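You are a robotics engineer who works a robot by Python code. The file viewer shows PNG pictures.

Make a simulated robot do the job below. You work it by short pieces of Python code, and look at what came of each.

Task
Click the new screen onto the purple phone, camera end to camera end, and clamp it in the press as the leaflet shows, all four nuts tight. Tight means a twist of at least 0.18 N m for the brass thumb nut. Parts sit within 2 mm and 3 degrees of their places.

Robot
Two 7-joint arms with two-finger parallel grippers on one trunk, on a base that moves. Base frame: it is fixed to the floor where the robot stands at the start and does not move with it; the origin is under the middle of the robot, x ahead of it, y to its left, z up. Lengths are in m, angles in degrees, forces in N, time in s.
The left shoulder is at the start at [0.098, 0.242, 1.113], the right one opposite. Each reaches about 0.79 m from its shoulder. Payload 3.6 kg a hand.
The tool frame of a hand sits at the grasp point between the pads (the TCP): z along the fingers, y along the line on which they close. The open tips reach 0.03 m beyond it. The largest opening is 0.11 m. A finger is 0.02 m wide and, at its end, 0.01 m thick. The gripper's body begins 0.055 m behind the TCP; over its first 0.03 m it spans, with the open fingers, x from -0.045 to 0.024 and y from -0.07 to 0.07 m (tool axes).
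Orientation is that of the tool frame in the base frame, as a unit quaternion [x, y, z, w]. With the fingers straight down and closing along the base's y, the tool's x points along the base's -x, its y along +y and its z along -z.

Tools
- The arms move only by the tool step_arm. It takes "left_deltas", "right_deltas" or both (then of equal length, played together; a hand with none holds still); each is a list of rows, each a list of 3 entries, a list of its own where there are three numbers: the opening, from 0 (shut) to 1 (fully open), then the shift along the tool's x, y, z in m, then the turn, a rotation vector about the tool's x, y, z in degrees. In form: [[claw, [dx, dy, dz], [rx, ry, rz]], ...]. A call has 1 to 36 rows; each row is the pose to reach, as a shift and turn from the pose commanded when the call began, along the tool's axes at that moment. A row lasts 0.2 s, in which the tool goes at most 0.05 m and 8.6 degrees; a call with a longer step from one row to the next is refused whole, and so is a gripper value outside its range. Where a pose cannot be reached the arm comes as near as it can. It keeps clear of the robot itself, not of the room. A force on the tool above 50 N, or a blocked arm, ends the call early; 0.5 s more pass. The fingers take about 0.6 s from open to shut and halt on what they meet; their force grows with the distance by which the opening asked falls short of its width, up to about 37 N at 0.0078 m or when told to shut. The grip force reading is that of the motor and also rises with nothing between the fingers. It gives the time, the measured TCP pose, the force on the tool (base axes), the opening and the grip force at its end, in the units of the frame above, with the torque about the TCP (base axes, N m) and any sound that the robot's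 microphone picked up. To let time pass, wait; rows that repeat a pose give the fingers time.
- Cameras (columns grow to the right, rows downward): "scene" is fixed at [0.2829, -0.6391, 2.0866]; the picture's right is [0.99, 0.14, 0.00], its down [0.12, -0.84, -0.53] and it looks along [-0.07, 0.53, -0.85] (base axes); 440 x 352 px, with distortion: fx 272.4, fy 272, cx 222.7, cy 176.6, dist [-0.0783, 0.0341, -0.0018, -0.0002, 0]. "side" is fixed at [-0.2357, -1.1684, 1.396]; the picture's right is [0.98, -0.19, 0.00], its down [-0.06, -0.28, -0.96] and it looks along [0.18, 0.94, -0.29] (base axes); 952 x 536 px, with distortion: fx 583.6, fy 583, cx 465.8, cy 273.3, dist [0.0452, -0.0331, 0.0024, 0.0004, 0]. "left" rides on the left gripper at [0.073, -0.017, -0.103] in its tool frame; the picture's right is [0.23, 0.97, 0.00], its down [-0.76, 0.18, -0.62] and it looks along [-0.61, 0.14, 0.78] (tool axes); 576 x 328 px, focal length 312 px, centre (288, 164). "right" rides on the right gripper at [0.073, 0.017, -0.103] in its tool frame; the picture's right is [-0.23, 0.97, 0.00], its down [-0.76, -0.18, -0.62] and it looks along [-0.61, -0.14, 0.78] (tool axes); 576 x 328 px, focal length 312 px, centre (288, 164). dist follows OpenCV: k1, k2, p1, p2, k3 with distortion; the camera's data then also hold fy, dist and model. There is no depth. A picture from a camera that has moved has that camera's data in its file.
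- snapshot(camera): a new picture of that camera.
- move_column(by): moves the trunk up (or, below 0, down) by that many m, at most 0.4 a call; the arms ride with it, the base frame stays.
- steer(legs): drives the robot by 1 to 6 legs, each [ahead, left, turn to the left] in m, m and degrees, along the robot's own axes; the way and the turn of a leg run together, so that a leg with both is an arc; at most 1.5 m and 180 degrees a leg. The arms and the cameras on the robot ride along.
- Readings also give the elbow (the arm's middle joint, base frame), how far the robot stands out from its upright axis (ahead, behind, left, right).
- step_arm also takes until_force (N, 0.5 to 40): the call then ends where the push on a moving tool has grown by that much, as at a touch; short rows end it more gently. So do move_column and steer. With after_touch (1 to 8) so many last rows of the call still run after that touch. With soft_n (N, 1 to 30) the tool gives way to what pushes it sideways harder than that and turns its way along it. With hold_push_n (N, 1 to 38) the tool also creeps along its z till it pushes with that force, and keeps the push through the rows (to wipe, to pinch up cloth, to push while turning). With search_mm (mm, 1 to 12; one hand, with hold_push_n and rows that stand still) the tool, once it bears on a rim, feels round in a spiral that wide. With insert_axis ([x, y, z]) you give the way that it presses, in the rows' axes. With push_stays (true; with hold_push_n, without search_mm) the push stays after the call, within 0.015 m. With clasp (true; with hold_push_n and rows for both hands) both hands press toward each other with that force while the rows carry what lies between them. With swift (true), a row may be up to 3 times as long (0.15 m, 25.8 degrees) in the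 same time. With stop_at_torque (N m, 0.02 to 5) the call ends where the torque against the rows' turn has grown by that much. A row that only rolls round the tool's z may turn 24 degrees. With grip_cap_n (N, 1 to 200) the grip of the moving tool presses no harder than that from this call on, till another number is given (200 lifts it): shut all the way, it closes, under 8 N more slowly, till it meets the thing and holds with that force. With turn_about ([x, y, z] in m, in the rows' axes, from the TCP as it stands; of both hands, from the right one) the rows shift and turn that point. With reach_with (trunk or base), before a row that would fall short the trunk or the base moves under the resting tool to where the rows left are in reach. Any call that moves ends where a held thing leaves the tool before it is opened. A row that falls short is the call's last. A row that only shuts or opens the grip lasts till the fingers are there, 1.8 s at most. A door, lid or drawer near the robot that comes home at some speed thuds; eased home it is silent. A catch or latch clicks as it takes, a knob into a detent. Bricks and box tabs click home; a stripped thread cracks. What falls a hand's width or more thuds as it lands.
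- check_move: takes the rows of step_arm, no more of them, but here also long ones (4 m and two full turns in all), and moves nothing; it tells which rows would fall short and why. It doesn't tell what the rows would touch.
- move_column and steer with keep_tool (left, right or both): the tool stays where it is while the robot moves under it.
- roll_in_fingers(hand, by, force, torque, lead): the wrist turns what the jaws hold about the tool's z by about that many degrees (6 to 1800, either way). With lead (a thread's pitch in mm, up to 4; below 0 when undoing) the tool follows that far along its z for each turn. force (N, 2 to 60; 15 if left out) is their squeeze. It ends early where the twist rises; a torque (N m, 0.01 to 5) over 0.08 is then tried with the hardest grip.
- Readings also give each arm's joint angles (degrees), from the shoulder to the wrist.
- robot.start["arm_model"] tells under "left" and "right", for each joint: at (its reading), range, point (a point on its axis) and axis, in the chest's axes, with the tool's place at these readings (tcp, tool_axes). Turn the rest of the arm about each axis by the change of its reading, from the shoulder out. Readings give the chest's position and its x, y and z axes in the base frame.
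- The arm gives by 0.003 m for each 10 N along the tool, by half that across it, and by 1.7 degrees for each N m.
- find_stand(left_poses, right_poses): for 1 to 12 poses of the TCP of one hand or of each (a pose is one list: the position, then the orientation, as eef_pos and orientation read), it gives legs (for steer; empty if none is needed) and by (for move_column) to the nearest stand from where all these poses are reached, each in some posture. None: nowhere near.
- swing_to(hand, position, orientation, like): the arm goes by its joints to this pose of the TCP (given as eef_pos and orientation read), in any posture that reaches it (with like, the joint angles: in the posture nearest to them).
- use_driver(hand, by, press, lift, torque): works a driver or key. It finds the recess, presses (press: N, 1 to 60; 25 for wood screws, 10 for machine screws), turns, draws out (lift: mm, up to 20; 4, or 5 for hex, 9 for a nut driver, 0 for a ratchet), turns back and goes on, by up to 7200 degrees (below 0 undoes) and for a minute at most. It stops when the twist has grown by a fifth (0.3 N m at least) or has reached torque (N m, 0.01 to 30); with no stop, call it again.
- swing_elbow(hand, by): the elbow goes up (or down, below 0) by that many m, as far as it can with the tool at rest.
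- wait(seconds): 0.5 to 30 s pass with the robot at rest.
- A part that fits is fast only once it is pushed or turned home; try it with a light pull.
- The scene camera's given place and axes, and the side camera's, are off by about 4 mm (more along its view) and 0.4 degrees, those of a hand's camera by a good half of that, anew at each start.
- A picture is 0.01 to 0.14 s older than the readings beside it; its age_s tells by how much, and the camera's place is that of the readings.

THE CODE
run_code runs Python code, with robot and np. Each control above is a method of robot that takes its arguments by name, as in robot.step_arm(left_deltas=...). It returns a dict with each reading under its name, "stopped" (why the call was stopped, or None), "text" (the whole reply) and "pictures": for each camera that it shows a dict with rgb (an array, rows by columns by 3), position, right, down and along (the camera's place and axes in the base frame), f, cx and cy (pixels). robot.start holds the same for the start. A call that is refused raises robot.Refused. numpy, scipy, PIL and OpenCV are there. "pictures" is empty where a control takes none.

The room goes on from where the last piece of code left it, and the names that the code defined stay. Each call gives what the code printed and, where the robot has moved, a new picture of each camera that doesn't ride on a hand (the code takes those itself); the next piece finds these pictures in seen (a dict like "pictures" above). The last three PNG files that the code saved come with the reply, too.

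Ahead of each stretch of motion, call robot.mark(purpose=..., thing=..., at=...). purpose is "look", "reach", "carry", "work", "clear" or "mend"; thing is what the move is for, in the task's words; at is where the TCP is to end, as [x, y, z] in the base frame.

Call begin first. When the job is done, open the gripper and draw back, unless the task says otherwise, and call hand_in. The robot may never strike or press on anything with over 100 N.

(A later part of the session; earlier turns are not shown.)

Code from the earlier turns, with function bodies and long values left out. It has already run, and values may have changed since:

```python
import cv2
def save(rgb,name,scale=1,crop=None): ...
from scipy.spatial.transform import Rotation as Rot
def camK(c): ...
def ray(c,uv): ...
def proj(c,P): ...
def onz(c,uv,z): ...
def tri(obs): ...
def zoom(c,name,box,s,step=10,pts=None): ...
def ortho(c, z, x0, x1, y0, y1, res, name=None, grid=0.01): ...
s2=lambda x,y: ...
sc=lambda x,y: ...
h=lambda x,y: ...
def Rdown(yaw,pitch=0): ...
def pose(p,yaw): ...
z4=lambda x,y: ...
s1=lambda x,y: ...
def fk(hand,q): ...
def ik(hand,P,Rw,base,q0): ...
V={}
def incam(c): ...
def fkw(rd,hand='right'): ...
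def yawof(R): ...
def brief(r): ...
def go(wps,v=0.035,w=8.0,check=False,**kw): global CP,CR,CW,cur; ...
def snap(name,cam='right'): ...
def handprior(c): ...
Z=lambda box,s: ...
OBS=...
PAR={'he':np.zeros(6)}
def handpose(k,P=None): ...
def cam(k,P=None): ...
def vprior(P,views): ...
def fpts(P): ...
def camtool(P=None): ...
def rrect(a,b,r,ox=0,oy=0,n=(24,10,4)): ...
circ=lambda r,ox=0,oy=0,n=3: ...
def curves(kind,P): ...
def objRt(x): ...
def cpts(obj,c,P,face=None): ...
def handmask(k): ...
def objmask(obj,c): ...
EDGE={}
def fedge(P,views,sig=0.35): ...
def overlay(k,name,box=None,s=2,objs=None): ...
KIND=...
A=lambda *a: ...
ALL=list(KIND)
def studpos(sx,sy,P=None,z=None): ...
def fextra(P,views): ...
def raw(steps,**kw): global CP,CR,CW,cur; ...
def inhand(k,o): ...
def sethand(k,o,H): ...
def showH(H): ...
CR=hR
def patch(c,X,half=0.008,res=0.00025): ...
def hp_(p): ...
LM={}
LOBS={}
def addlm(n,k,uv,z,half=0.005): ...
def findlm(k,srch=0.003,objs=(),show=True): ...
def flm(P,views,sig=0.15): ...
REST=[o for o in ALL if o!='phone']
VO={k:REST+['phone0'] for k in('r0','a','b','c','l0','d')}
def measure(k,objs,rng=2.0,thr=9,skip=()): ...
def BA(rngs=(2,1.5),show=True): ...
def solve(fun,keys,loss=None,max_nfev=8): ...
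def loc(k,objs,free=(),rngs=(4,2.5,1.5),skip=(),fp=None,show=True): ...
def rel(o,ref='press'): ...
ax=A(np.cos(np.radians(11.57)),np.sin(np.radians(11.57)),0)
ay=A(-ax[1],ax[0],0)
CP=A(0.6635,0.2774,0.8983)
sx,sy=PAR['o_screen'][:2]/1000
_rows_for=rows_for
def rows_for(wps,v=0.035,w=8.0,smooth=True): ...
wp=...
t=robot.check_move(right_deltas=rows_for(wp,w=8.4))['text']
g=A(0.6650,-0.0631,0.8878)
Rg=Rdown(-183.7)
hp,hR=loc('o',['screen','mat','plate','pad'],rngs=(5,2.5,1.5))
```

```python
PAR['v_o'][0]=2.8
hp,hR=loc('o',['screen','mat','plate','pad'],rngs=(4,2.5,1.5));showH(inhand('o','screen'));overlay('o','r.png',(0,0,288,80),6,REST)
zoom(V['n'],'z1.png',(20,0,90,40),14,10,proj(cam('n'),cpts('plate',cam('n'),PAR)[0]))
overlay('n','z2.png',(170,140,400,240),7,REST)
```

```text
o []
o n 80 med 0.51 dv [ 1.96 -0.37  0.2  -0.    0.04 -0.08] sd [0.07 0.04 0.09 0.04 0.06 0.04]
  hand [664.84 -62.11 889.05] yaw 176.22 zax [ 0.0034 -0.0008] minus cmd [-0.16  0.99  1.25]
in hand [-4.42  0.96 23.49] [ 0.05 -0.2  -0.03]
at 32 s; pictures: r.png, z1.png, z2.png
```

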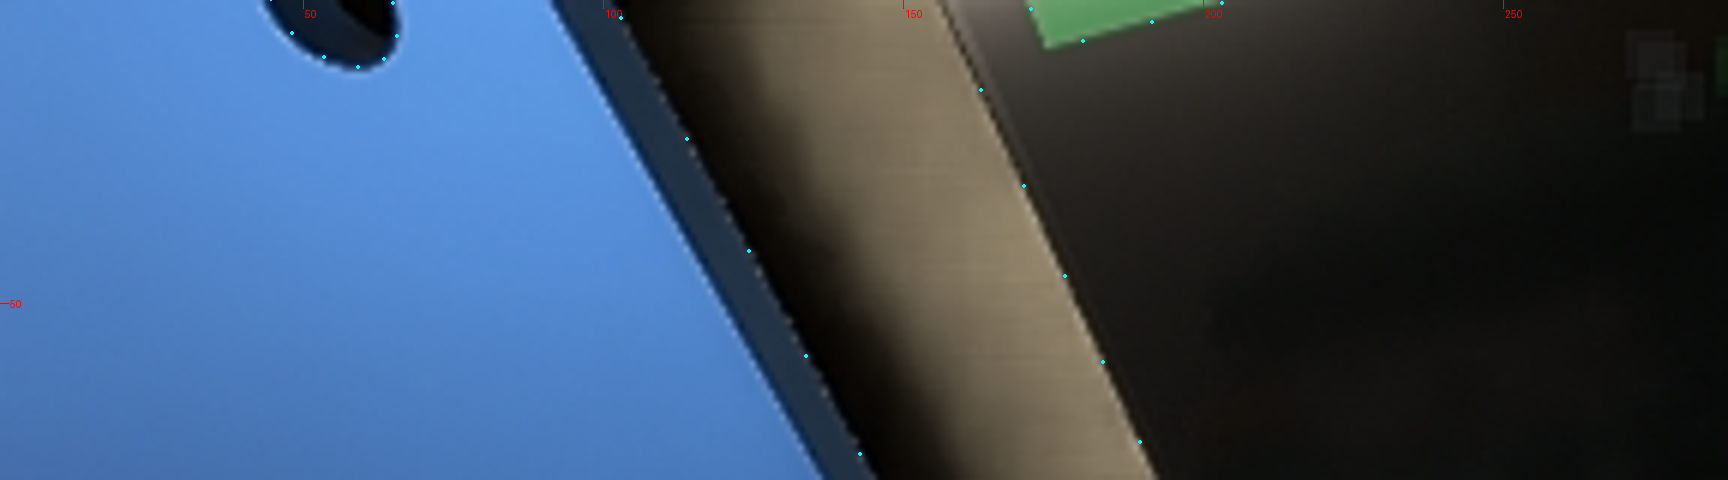

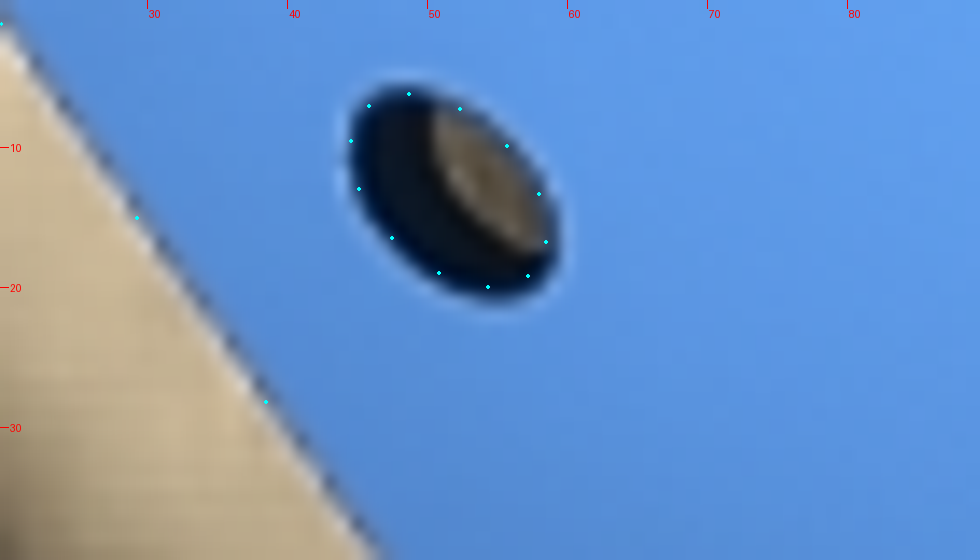

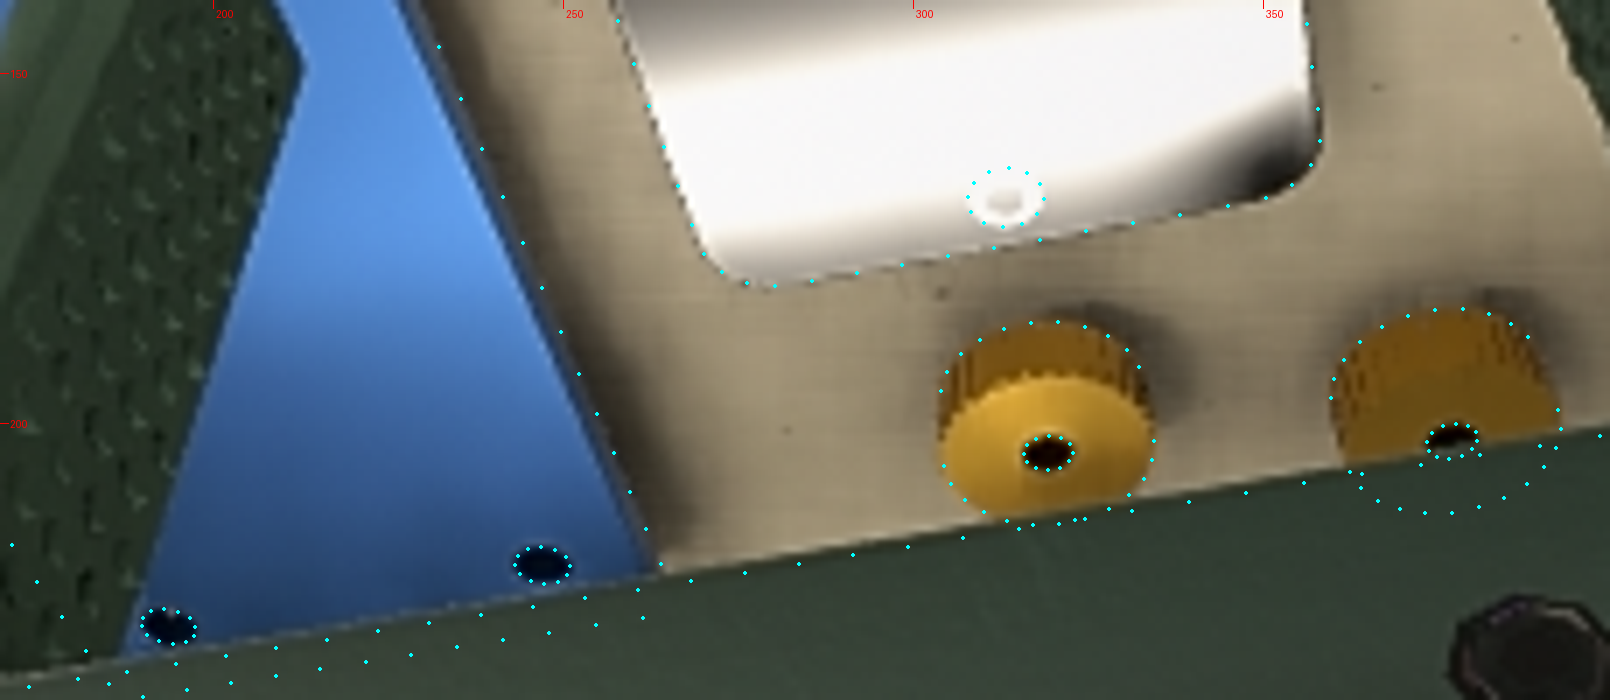

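```python
KIND['screen0']='screen';PAR['o_screen0']=PAR['o_screen'].copy()
for k in VO: VO[k]=['screen0' if o=='screen' else o for o in VO[k]]
VO['o']=['screen0','mat','plate','pad']
p=CP+A(0,-0.8,-0.8)*1e-3
robot.mark(purpose='reach',thing='new screen',at=p.tolist())
raw([(p,CR,0.71),(p,CR,0.0)],grip_cap_n=15)
robot.mark(purpose='carry',thing='new screen',at=[0.659,0.276,0.901])
raw([(p+[0,0,0.002],CR,0),(p+[0,0,0.007],CR,0),(p+[0,0,0.015],CR,0)])
H=inhand('o','screen');H=(H[0],A(H[1][0],0,22.8))
c=snap('p');sethand('p','screen',H);PAR['v_p'][0]=1.9;PAR['o_screen'][0]+=1.9
hp,hR=loc('p',['mat','plate','pad'],['screen'],rngs=(5,2.5,1.5));showH(inhand('p','screen'));overlay('p','r.png',(0,0,576,260),3,REST)
c=snap('S1','side');c['rgb']=np.clip(c['rgb']*1.6,0,255);zoom(c,'z.png',(700,290,840,370),9)
```

```text
t 33.7 stop None pos [0.6624, -0.0627, 0.8876] fk [ 0.6639 -0.0627  0.8888] cmd [ 0.665  -0.0639  0.887 ] yaw 176.22 zax [ 0. -0.]
  F [0.6, 0.1, -0.3] T [-0.03, -0.03, 0.01] w 0.0711 gf 14.3 q [96.0, 62.1, -88.8, 119.0, -128.6, 105.8, 27.4] chest [0.2916, 0.2147, 1.1171] [-0.23, 0.534]
  >> right joints allow a turn about the tool's z of: [170.0, -210.0]
t 34.7 stop None pos [0.6634, -0.0641, 0.9029] fk [ 0.6647 -0.064   0.9035] cmd [ 0.665  -0.0639  0.902 ] yaw 176.22 zax [ 0. -0.]
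  F [-0.3, 0.3, -0.3] T [0.0, -0.04, -0.02] w 0.0711 gf 13.8 q [97.9, 62.3, -88.2, 119.0, -127.7, 108.0, 26.1] chest [0.2916, 0.2147, 1.1171] [-0.23, 0.534]
  >> right joints allow a turn about the tool's z of: [170.0, -200.0]
p []
p n 84 med 0.21 dv [ 2.54 -0.24 -0.35 -0.12  0.01  0.01] sd [0.11 0.09 0.07 0.03 0.06 0.05]
  hand [666.35 -63.96 902.66] yaw 176.22 zax [ 0.0015 -0.0019] minus cmd [ 1.35 -0.06  0.66]
   o_screen [661.96 -63.55 880.69 176.09   0.    -0.17] [0.13 0.4  0.83 0.09 0.21 2.8 ]
in hand [-4.44 -0.16 21.96] [-0.13 -0.09 -0.27]
at 35 s; pictures: scene, side, r.png, z.png
```

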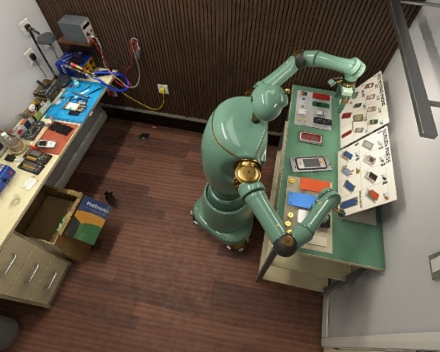

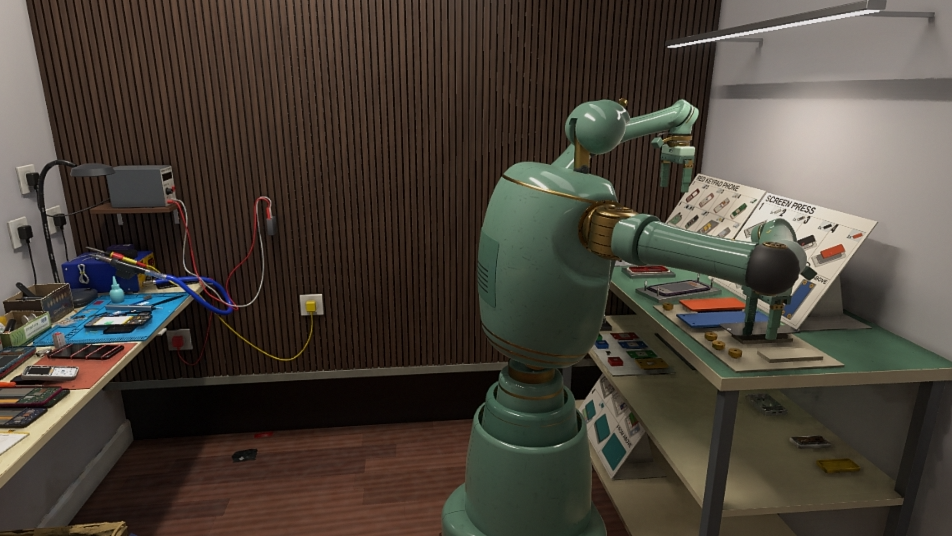

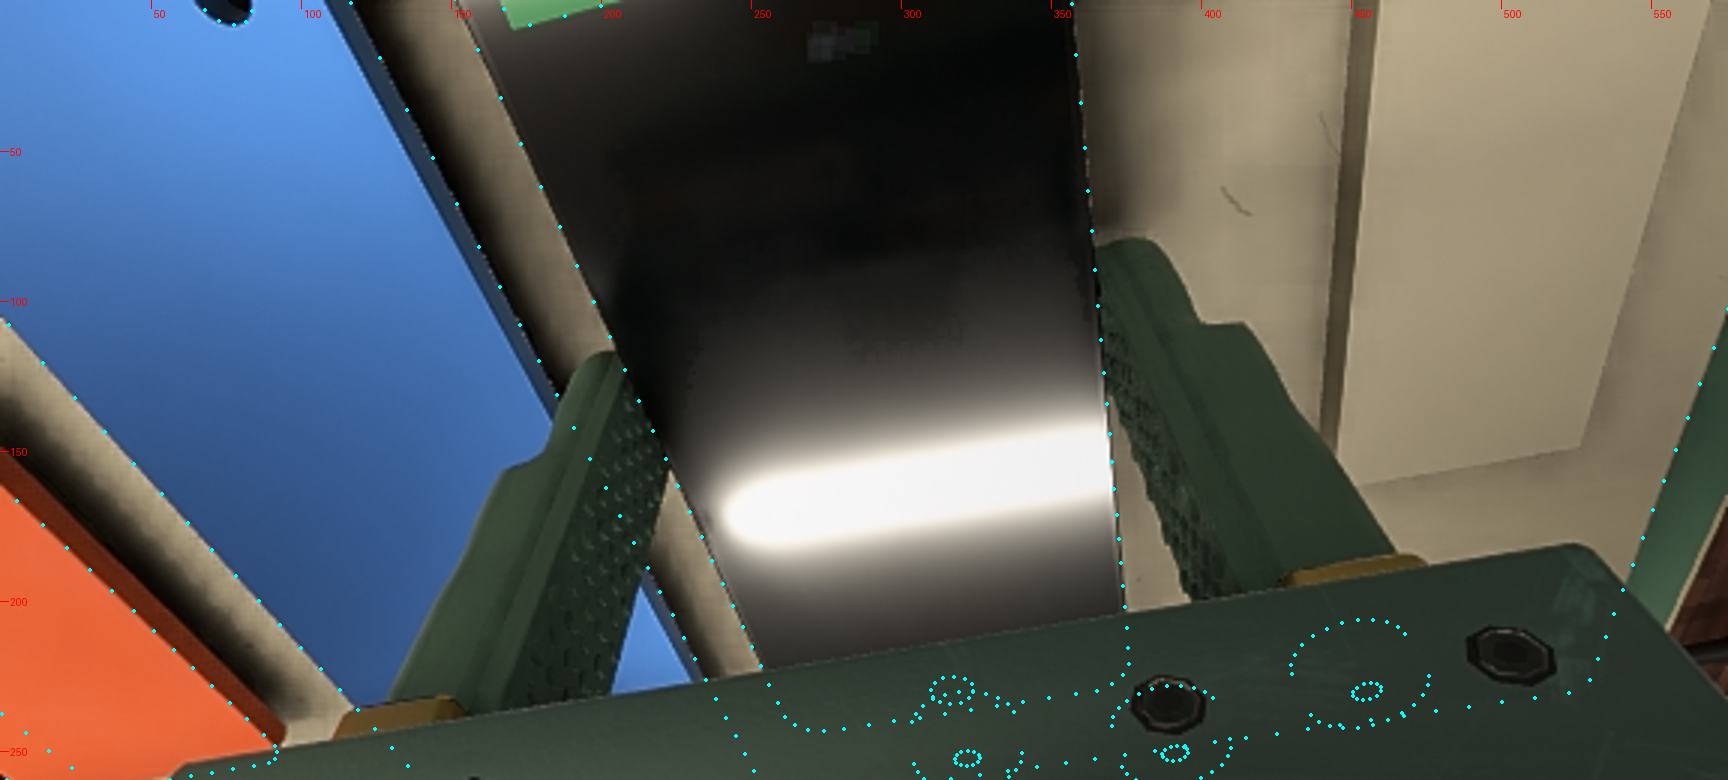

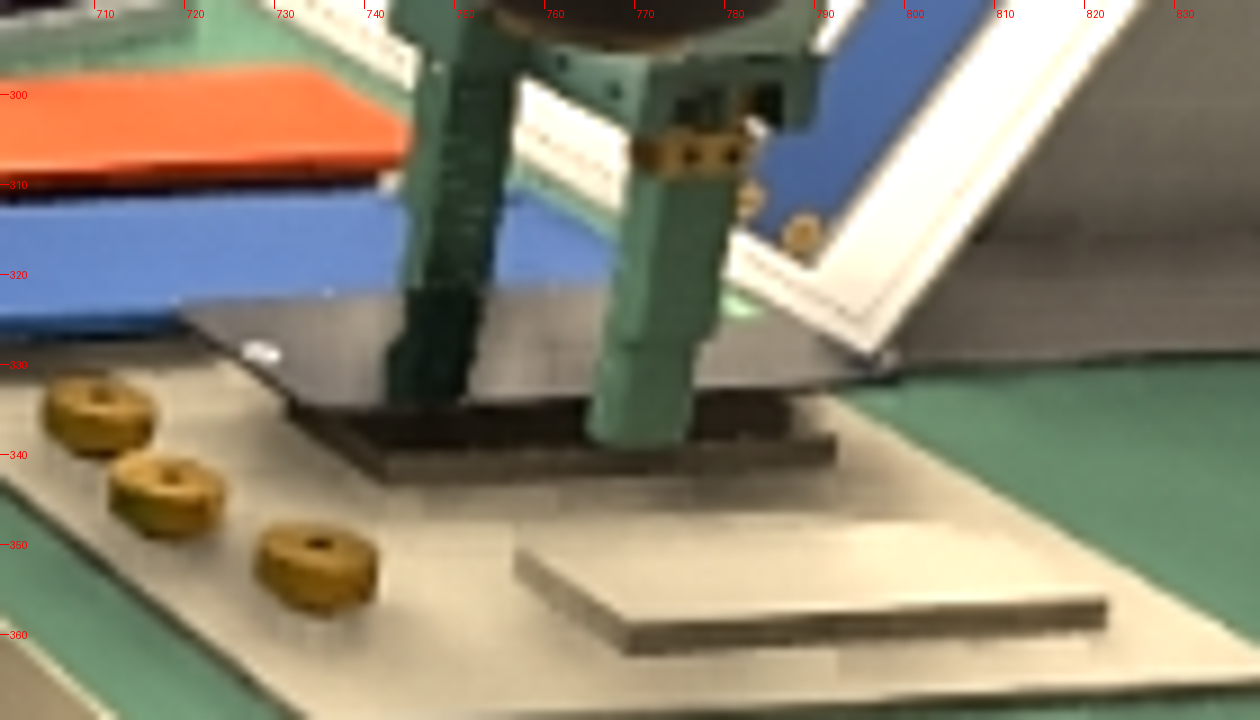

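```python
H=inhand('p','screen')
g=A(0.6592,0.2766,0.918)
wp=[([0.664,-0.045,0.935],Rdown(-163),0),([0.660,0.09,0.950],Rdown(-85),0),([0.659,0.25,0.945],Rdown(-2),0),(g+[0,0,0.008],Rdown(11.9),0),(g,Rdown(11.9),0)]
t=robot.check_move(right_deltas=rows_for(wp,w=8.2))['text'];print(t)
if 'every row' in t:
    robot.mark(purpose='carry',thing='new screen',at=[0.659,0.2765,0.901])
    go(wp,w=8.2,v=0.025)
    c=snap('q');sethand('q','screen',H)
    FIX=['mat','plate','pad','press','phone']
    hp,hR=loc('q',FIX,['screen'],rngs=(4,2.5,1.5),fp=A(2,2,1,.5,.5,.3));showH(inhand('q','screen'));rel('screen','phone');overlay('q','r.png',(0,0,576,260),3,ALL)
    c=snap('S1','side');c['rgb']=np.clip(c['rgb']*1.6,0,255);zoom(c,'z.png',(630,255,730,310),14)
```

```text
every row is in reach
t 40.1 stop None pos [0.6577, 0.2765, 0.9168] fk [0.6585 0.2766 0.9194] cmd [0.6592 0.2766 0.918 ] yaw 11.82 zax [0.0038 0.0024]
  F [0.0, 1.1, 0.1] T [0.01, 0.0, 0.01] w 0.0711 gf 13.9 q [112.4, 1.7, -101.4, 91.8, -108.9, 93.9, -131.4] chest [0.2916, 0.2148, 1.1171] [-0.23, 0.534]
  >> right joints allow a turn about the tool's z of: [330.0, -40.0]
q [('t3', 0.99, [0.03, -0.0])]
q n 94 med 0.19 dv [ 0.09 -0.08  0.22 -0.02  0.01 -0.08] sd [0.1  0.08 0.08 0.04 0.05 0.03]
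  hand [658.31 276.73 918.36] yaw 11.67 zax [0.0046 0.0032] minus cmd [-0.89  0.13  0.36]
   o_screen [662.33 278.44 898.39  11.51  -0.11  -0.15] [0.12 0.09 0.17 0.07 0.19 0.3 ]
in hand [-4.18  0.81 19.99] [-0.16  0.18 -0.28]
screen in phone [-0.57  1.36 30.26] [-0.17 -0.11 -0.15]
at 40 s; pictures: scene, side, r.png, z.png
```

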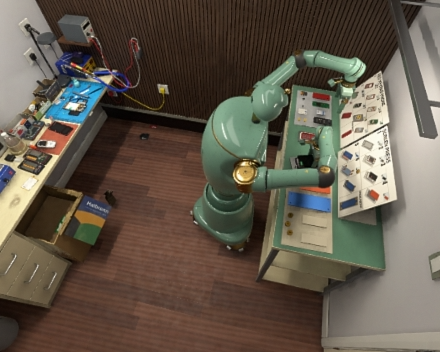

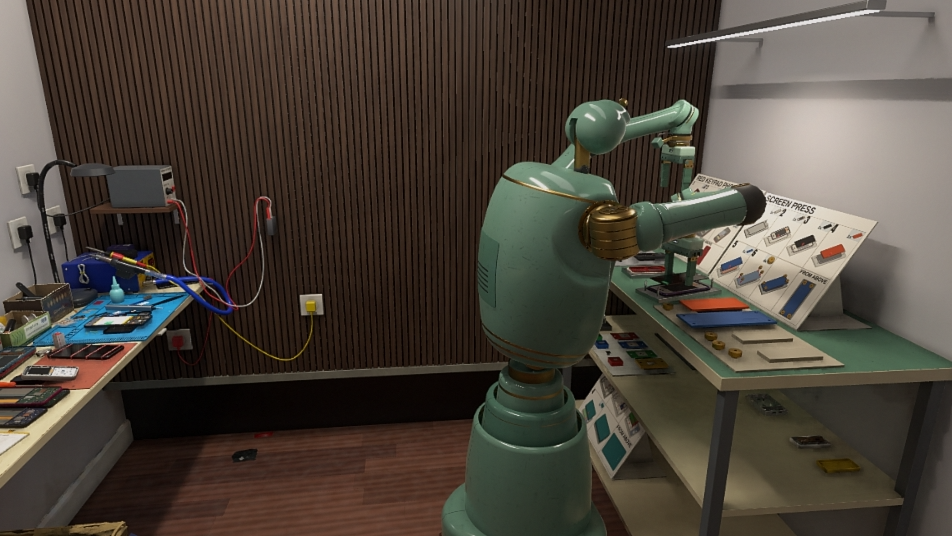

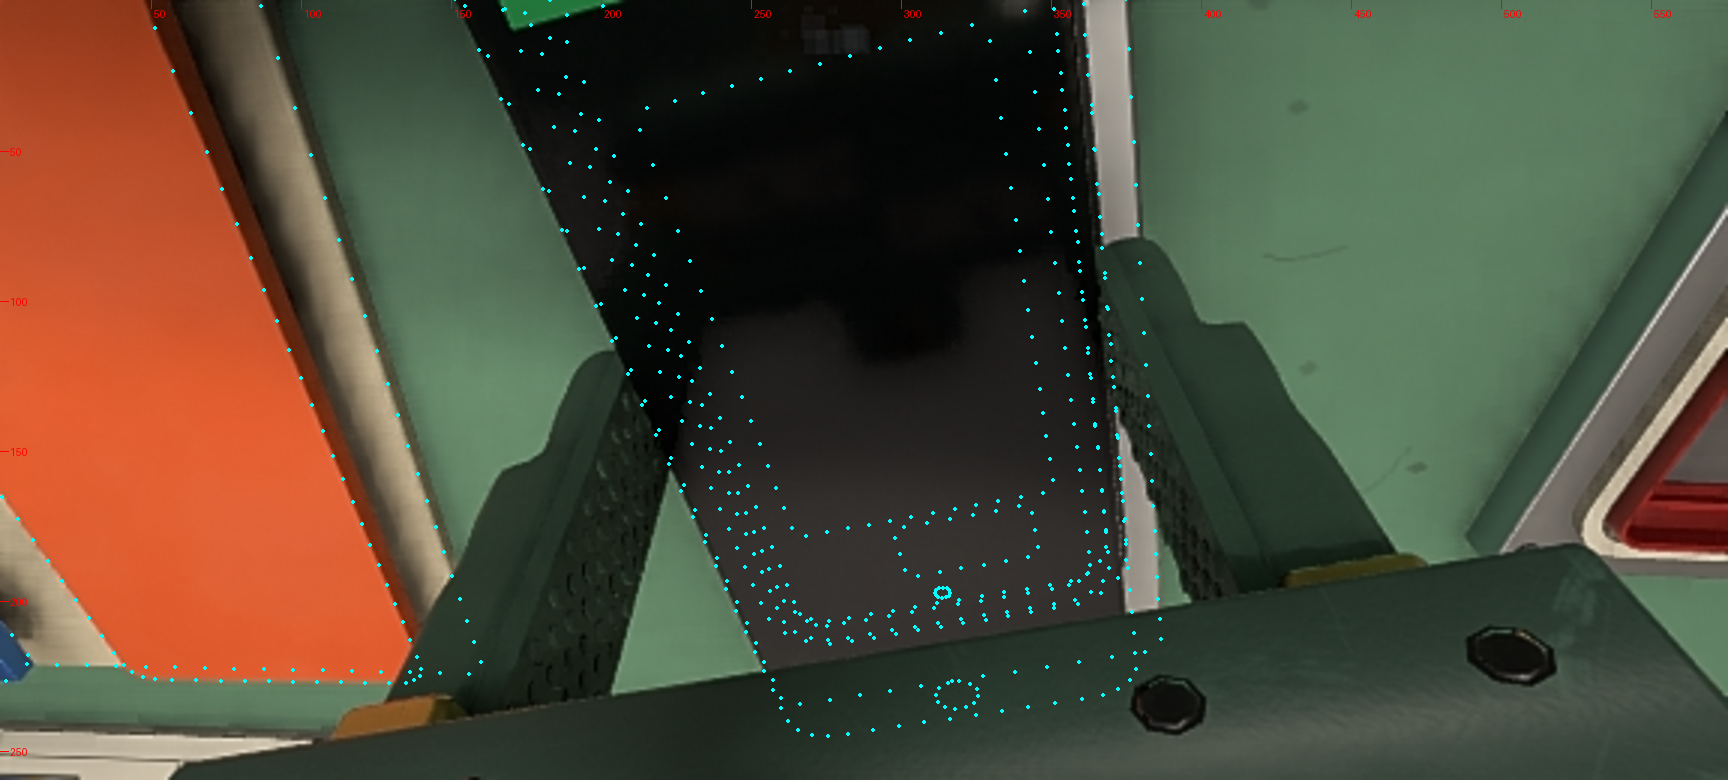

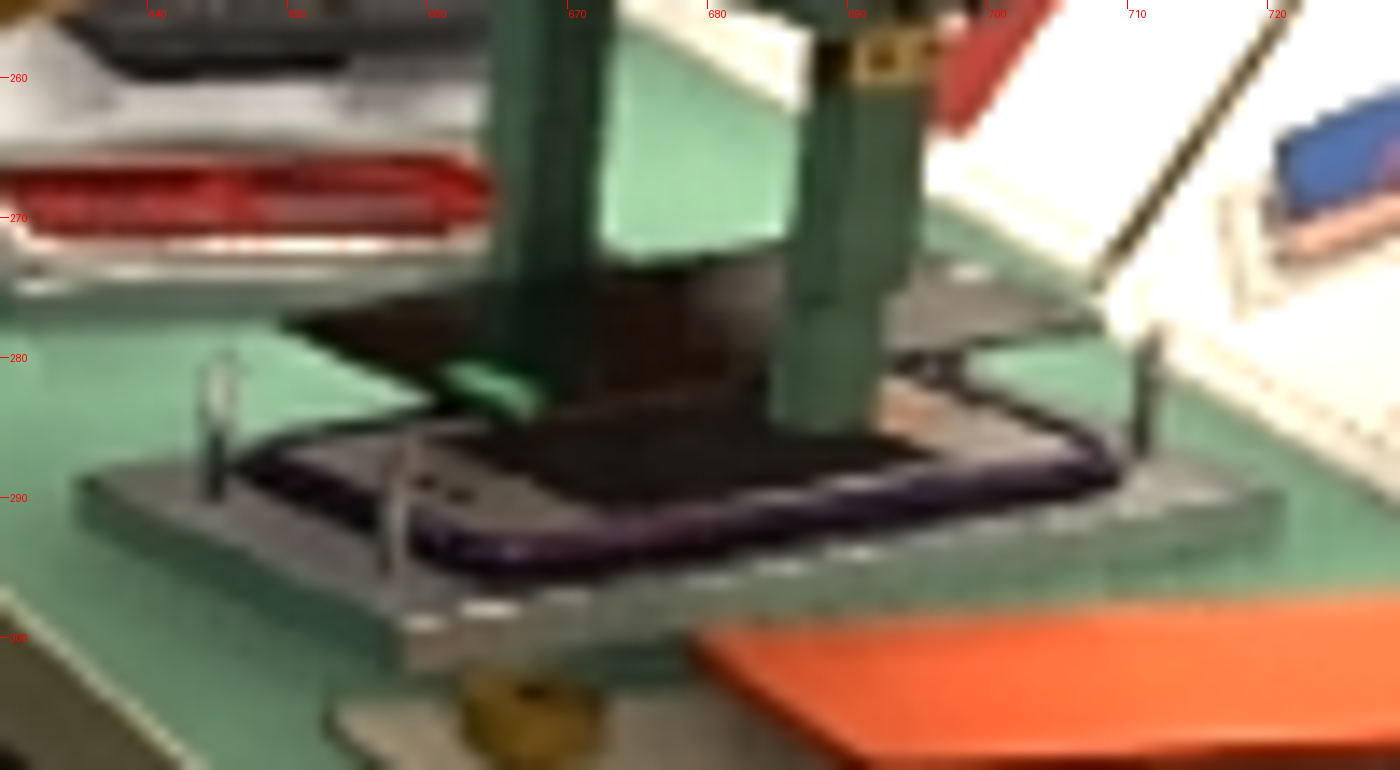

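```python
def handmask(k):
    c=V[k];m=np.zeros(c['rgb'].shape[:2],np.uint8)
    if 'hp' in c:
        ct=camtool();w=c['w']
        for sy in(1,-1):
            for (x,y1,z0,z1) in[(0.0108,0.0105,-0.02,0.031),(0.012,0.0130,-0.06,0.010),(0.012,0.018,-0.06,-0.03)]:
                B=np.array([[sx*x,sy*(w/2+y),z] for sx in(1,-1) for y in(-.0005,y1) for z in(z0,z1)])
                cv2.fillConvexPoly(m,cv2.convexHull(np.round(proj(ct,B)).astype(np.int32)),1)
        cv2.fillPoly(m,[np.array([[0,262],[58,254],[528,180],[576,215],[576,328],[0,328]],np.int32)],1)
    elif k=='l0':
        cv2.fillPoly(m,[(np.array([[0,330],[150,200],[280,130],[325,138],[325,215],[225,380],[835,480],[765,305],[800,240],[835,250],[1010,500],[1152,600],[1152,656],[0,656]])//2).astype(np.int32)],1)
    return cv2.dilate(m,np.ones((5,5),np.uint8))
for k in('i','m','a','l0','q'): findlm(k)
for k in LOBS: LOBS[k].pop('t4',None)
LM.pop('t4');addlm('t4','i',(1290/3-.5,218/3-.5),PAR['z_table'][0]/1000,0.010)
for k in('m','q'): findlm(k)
V['q']['held']=('screen',H);sethand('q','screen',H)
_m2=measure
def measure(k,objs,rng=2.0,thr=9,skip=()):
    hd=V[k].get('held');objs=list(objs)
    skip=list(skip)+[(o,'orange') for o in objs]
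    if hd and hd[0] not in objs:
        KIND['_h']=KIND[hd[0]];sethand(k,'_h',hd[1]);_m2(k,objs+['_h'],rng,thr,skip);EDGE[k].pop('_h',None)
    else: _m2(k,objs,rng,thr,skip)
VO['q']=FIX
V['p']['held']=('screen',H);VO['p']=['mat','plate','pad']
BA((1.5,))
sethand('p','screen',H);loc('p',['mat','plate','pad'],['screen'],rngs=(2.5,1.5),fp=A(2,2,1,.5,.5,.3));H=inhand('p','screen');showH(H)
sethand('q','screen',H);rel('screen','phone');rel('phone')
```

```text
i [('t3', 0.99, [0.04, -0.02]), ('t4', 0.84, [-0.01, 0.16])]
m [('t3', 0.98, [0.05, -0.05])]
a [('t5', 0.99, [-0.0, 0.02]), ('t6', 0.97, [-0.06, 0.06]), ('t7', 0.93, [0.14, 0.02])]
l0 [('t1', 0.98, [0.04, 0.0]), ('t2', 0.98, [-0.05, -0.03]), ('t3', 0.97, [-0.01, -0.04]), ('t4', 0.79, [0.06, 1.61]), ('t5', 0.97, [-0.13, 0.07]), ('t6', 0.93, [0.04, 0.06]), ('t7', 0.94, [-0.08, -0.15])]
q [('t3', 0.99, [0.03, -0.0]), ('t4', 0.88, [-0.03, 0.02])]
m [('t3', 0.98, [0.05, -0.05])]
q [('t3', 0.99, [0.03, -0.0])]
1.5 627.9998389847767 3862 0.28382869229775176
he [ 1.42  0.47  0.48  0.06 -0.15  0.3 ]
z_table [848.95]
v_r0 [ 0.97  0.24 -0.29  0.01 -0.07  0.06]
v_a [-0.32 -0.12 -0.01 -0.04 -0.01 -0.05]
v_b [-0.14  0.04  0.04 -0.18  0.08  0.  ]
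v_c [-0.41  0.16 -0.15  0.1   0.02 -0.01]
v_l0 [-0.76  1.35 -1.55  0.4   0.24  0.15]
v_d [-0.2  -0.38 -0.03  0.07  0.01  0.05]
v_f [-0.04 -0.32  0.07 -0.01 -0.05  0.01]
v_i [-0.04  0.65  0.31 -0.01  0.02 -0.03]
v_n [-0.01  0.14  0.29 -0.01  0.08  0.02]
v_m [-0.39 -0.22 -0.65 -0.1   0.04  0.  ]
v_o [ 0.46 -0.07  0.23  0.01  0.05 -0.07]
v_q [ 0.05 -0.09  0.23 -0.02  0.01 -0.06]
v_p [ 0.98 -0.04 -0.31 -0.08 -0.01  0.02]
o_mat [642.7  -16.3  854.86  -3.75]
o_n1 [ 548.52 -144.01  870.29]
o_n2 [ 538.07 -101.08  870.3 ]
o_n3 [550.51 -53.46 870.22]
o_n4 [556.72 146.93 870.31]
o_pad [678.83 133.56 870.08  -3.09]
o_phone [662.39 277.25 869.3   11.67]
o_phone0 [ 663.06 -157.36  870.02   -3.79]
o_phone_f [ 663.7  -155.85  870.25   -3.73]
o_phone_i [661.44 278.12 903.72  11.5   -0.02  -0.57]
o_plate [645.73  33.36 870.12  -3.75]
o_press [662.67 277.43 862.67  11.55]
o_screen0 [659.69 -62.67 866.79 176.24]
g_phone [  2.25  45.78  27.91  76.31  33.53   6.58  79.56  37.37  10.45   1.73  -5.09 -61.52   1.89   9.82  58.     7.96   7.4   14.86  71.99   1.74   0.14]
g_screen [ 78.33  35.58   8.58  -1.74  71.34   4.32 -66.76 -19.21   4.64  11.29]
g_pad [79.   35.88  6.36 -0.23]
g_plate [107.7   38.75  -5.81   3.57]
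g_stud [94.81 25.95 28.53]
g_press [110.47  49.12  81.42  38.41  11.38   3.51   4.49]
g_mat [119.26 194.39  -1.03]
g_nut [ 3.02 12.94 -9.7 ]
g_tip [9.57 0.7 ]
p []
p n 85 med 0.16 dv [ 0.99 -0.05 -0.31 -0.08 -0.01  0.03] sd [0.1  0.09 0.07 0.03 0.06 0.05]
  hand [664.8  -63.77 902.7 ] yaw 176.24 zax [ 0.0019 -0.0012] minus cmd [-0.2   0.13  0.7 ]
   o_screen [661.1  -63.58 881.98 176.14  -0.1   -0.23] [0.12 0.1  0.17 0.08 0.19 0.3 ]
in hand [-3.74  0.03 20.71] [-0.1  -0.21 -0.29]
screen in phone [-0.29  0.4  28.38] [-0.08 -0.51 -0.17]
phone in press [-0.31 -0.12  6.63] [0.12 0.   0.  ]
at 40 s; pictures: none, as the robot has not moved
```

```python
g=CP+ax*0.0002-ay*0.0004;g[2]=0.9022
Rg=Rot.from_rotvec(ay*0.3+A(0,0,0.05),degrees=True)*CR
robot.mark(purpose='carry',thing='new screen',at=g.tolist())
go([(g,Rg,0)],v=0.007)
def held(k,o,H,fix,ref='phone'):
    c=snap(k);c['held']=(o,H);hp,hR=loc(k,fix);sethand(k,o,H);d,e=rel(o,ref);overlay(k,'r.png',(0,0,576,260),3,list(fix)+[o])
    c=snap('S1','side');c['rgb']=np.clip(c['rgb']*1.6,0,255);zoom(c,'z.png',(630,255,730,310),14);return hp,hR,d,e
hp,hR,d,e=held('r','screen',H,FIX)
```

```text
t 41.1 stop None pos [0.6586, 0.2759, 0.9024] fk [0.6596 0.2758 0.9036] cmd [0.6595 0.2762 0.9022] yaw 12.17 zax [-0.0042  0.0016]
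  F [0.5, 0.6, 0.0] T [-0.02, -0.01, 0.01] w 0.0711 gf 13.7 q [110.7, 1.5, -102.5, 91.1, -109.4, 92.7, -131.9] chest [0.2916, 0.2148, 1.1171] [-0.23, 0.534]
  >> right joints allow a turn about the tool's z of: [330.0, -40.0]
r [('t3', 0.98, [0.02, 0.02]), ('t4', 0.79, [-0.04, 0.64])]
r n 89 med 0.31 dv [ 0.17 -0.1   0.46 -0.03  0.04 -0.03] sd [0.08 0.05 0.06 0.04 0.05 0.03]
  hand [659.54 276.08 903.23] yaw 12.11 zax [-0.0045  0.0013] minus cmd [ 0.06 -0.16  1.03]
screen in phone [ 0.62 -0.45 13.21] [ 0.34  0.03 -0.16]
at 41 s; pictures: scene, side, r.png, z.png
```

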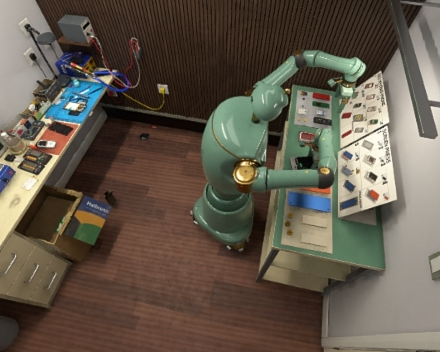

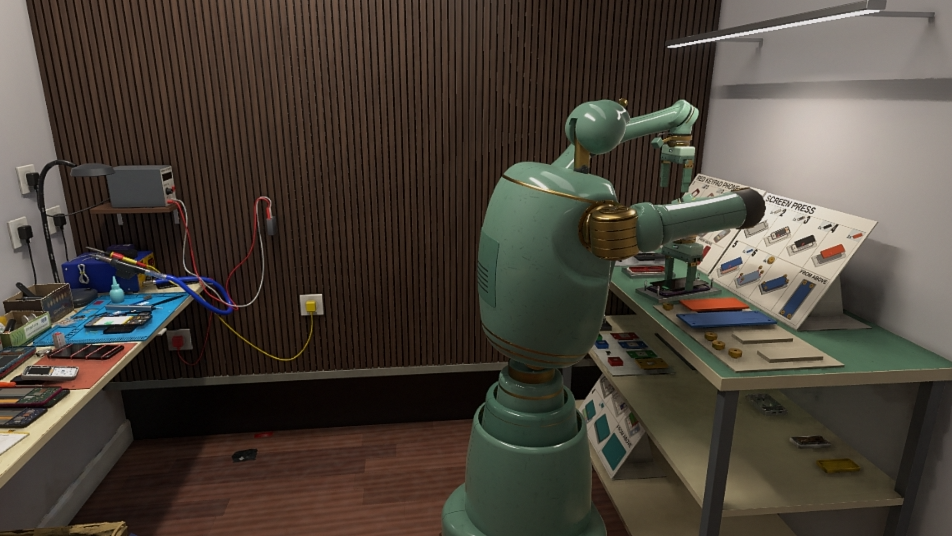

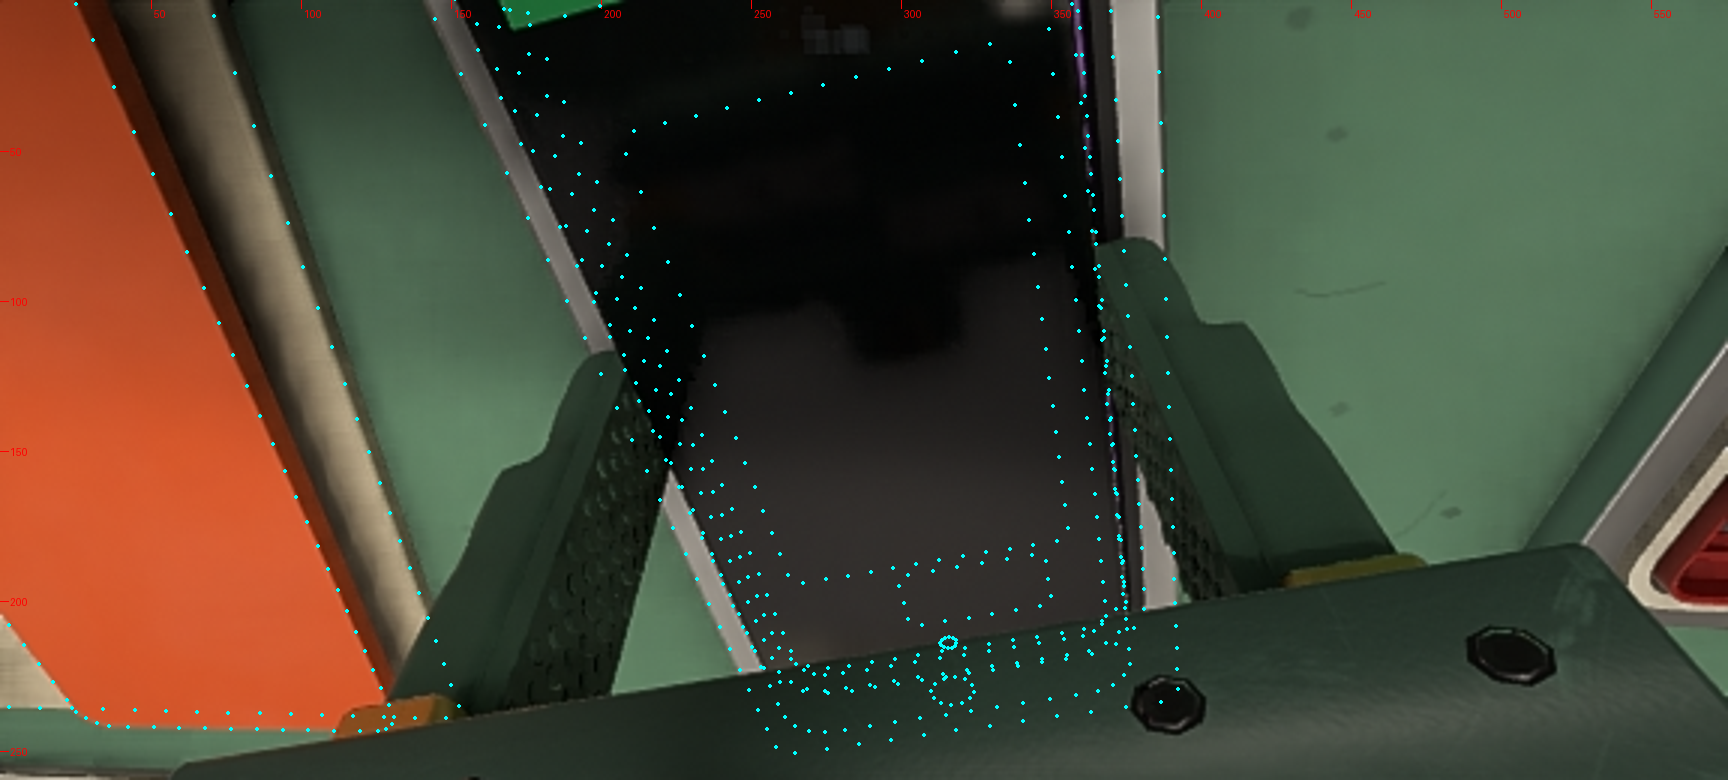

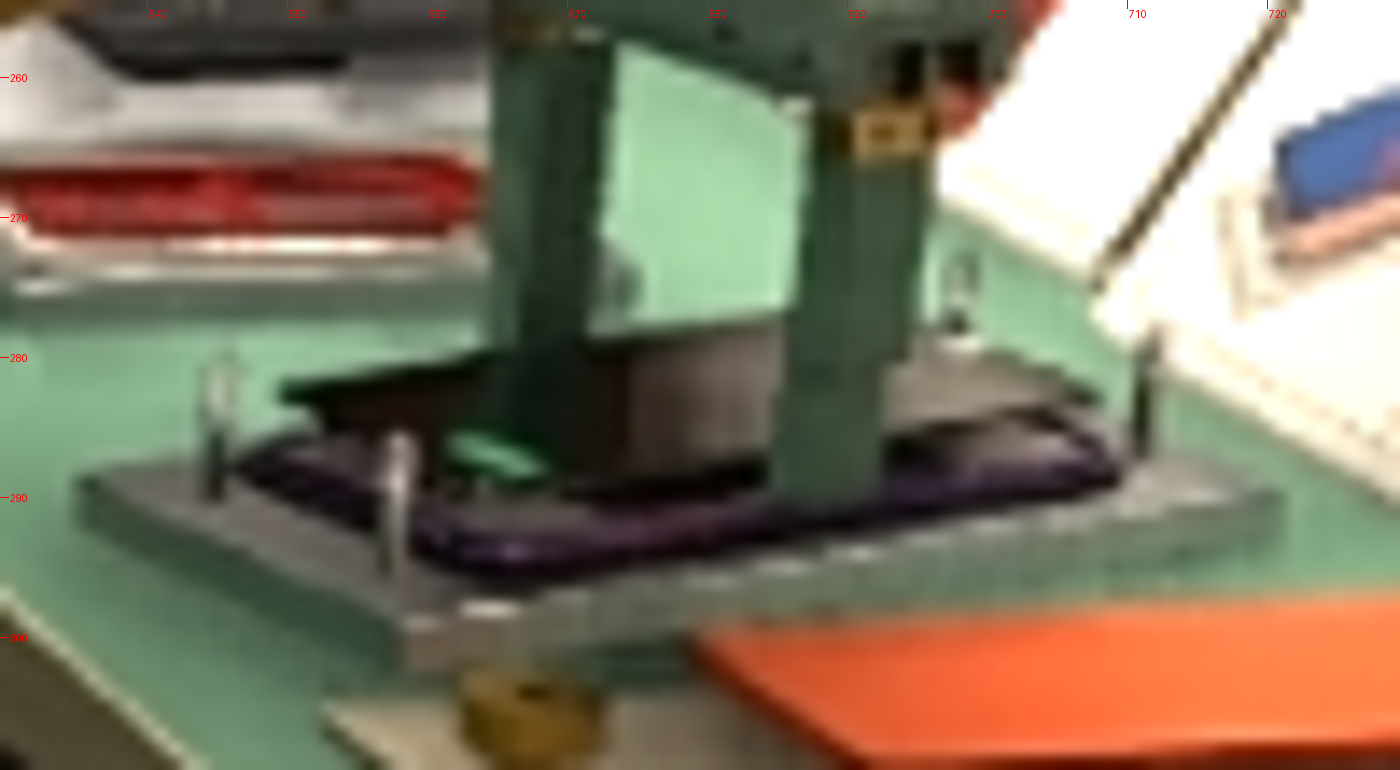

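```python
LM.pop('t4')
for k in LOBS: LOBS[k].pop('t4',None)
g=CP-ax*0.0006+ay*0.00045-[0,0,0.0005]
Rg=Rot.from_rotvec(A(0,0,-0.36),degrees=True)*CR
robot.mark(purpose='carry',thing='new screen',at=g.tolist())
raw([(g,Rg,0)])
hp,hR,d,e=held('s','screen',H,FIX)
```

```text
t 41.5 stop None pos [0.6578, 0.2778, 0.9025] fk [0.6584 0.277  0.903 ] cmd [0.6588 0.2766 0.9017] yaw 11.48 zax [-0.0014 -0.0062]
  F [0.6, -0.3, -0.2] T [0.01, 0.01, 0.01] w 0.0711 gf 13.8 q [110.8, 1.0, -102.7, 90.9, -109.5, 93.0, -131.1] chest [0.2915, 0.215, 1.1171] [-0.23, 0.534]
  >> right joints allow a turn about the tool's z of: [330.0, -40.0]
s [('t3', 0.97, [-0.01, -0.05])]
s n 87 med 0.22 dv [ 0.86 -0.34 -0.47  0.12  0.14  0.21] sd [0.09 0.06 0.07 0.05 0.05 0.03]
  hand [658.71 277.12 902.21] yaw 11.74 zax [-0.0037 -0.004 ] minus cmd [-0.09  0.55  0.51]
screen in phone [ 0.02  0.6  12.19] [-0.03  0.04 -0.47]
at 42 s; pictures: scene, side, r.png, z.png
```

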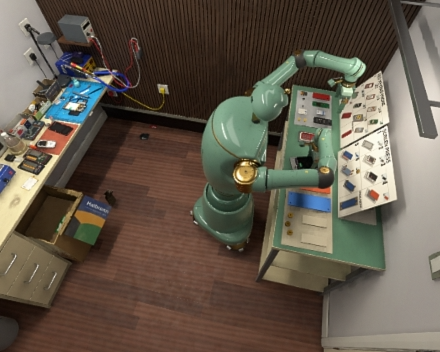

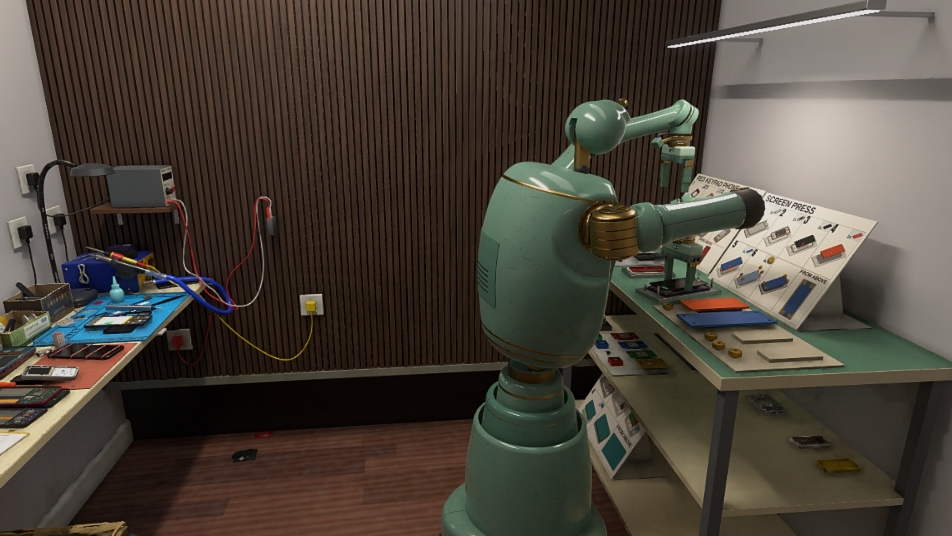

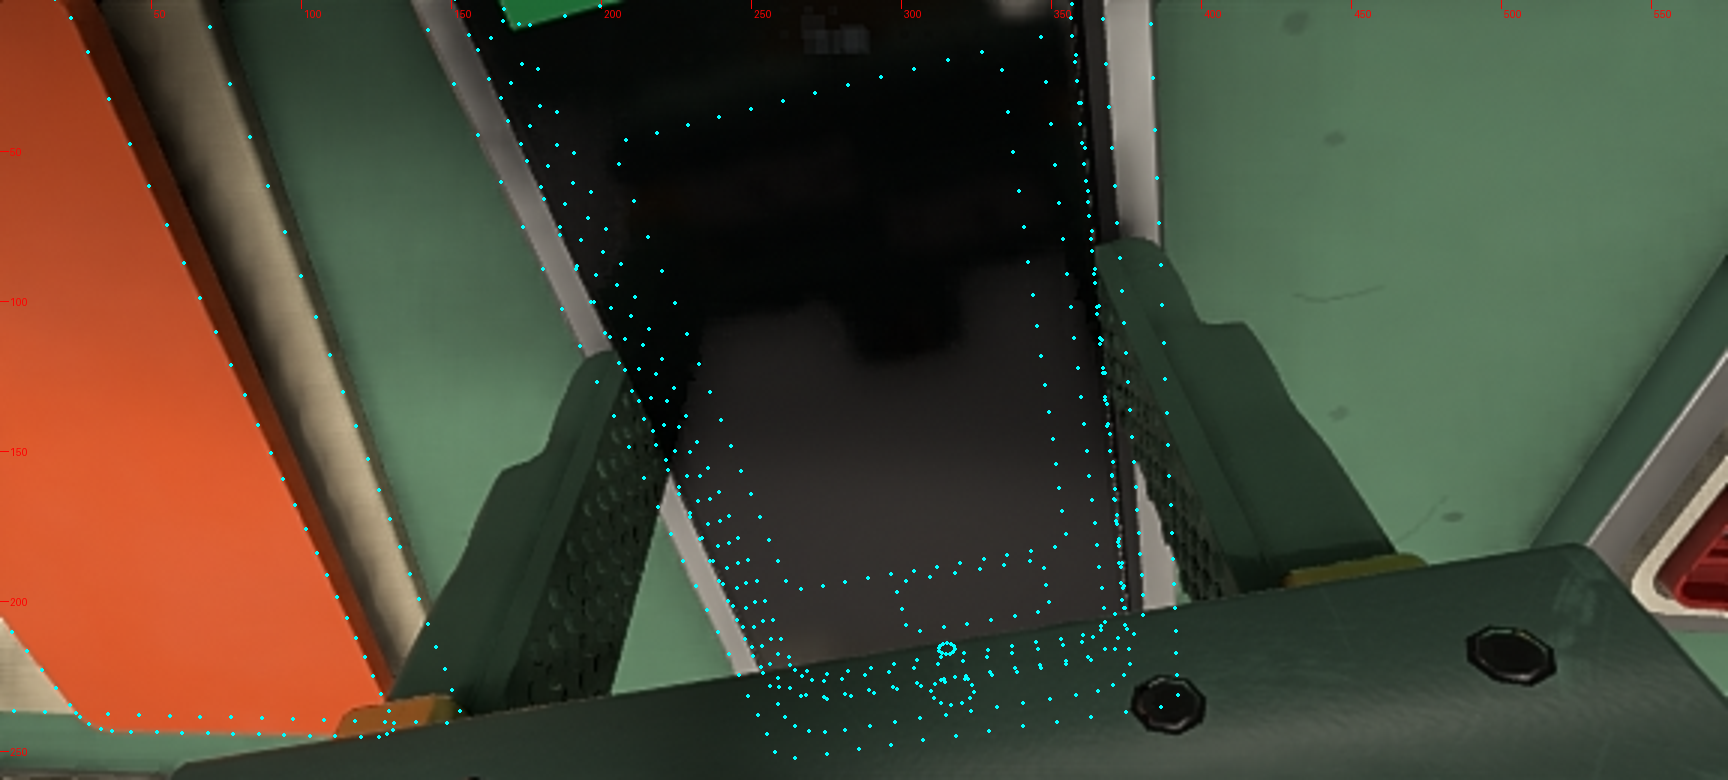

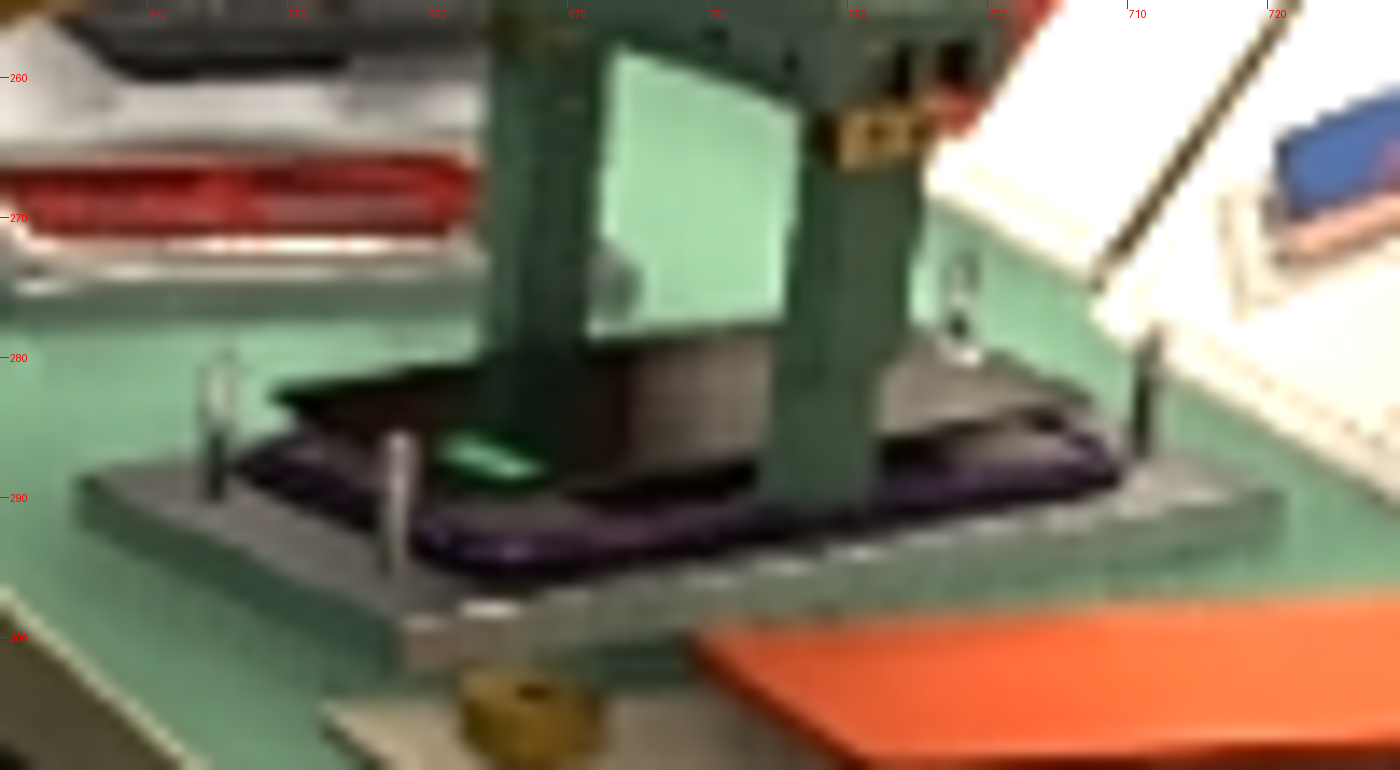

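```python
g=CP-ay*0.00025-[0,0,0.0003]
robot.mark(purpose='carry',thing='new screen',at=g.tolist())
raw([(g,CR,0)])
hp,hR,d,e=held('t','screen',H,FIX)
```

```text
t 41.8 stop None pos [0.6578, 0.2777, 0.9025] fk [0.6582 0.2769 0.9029] cmd [0.6588 0.2763 0.9014] yaw 11.48 zax [-0.0014 -0.0062]
  F [0.4, 0.2, -0.2] T [0.07, 0.0, -0.02] w 0.0711 gf 13.9 q [110.8, 1.0, -102.7, 90.9, -109.4, 93.0, -131.2] chest [0.2916, 0.2149, 1.1171] [-0.23, 0.534]
  >> right joints allow a turn about the tool's z of: [330.0, -40.0]
t [('t3', 0.98, [-0.01, -0.01])]
t n 87 med 0.24 dv [ 0.41 -0.01 -0.29 -0.01  0.04 -0.01] sd [0.08 0.05 0.07 0.04 0.05 0.03]
  hand [658.14 277.36 902.38] yaw 11.56 zax [-0.0029 -0.0061] minus cmd [-0.71  1.04  0.98]
screen in phone [-0.49  0.88 12.35] [-0.21  0.02 -0.6 ]
at 42 s; pictures: scene, side, r.png, z.png
```

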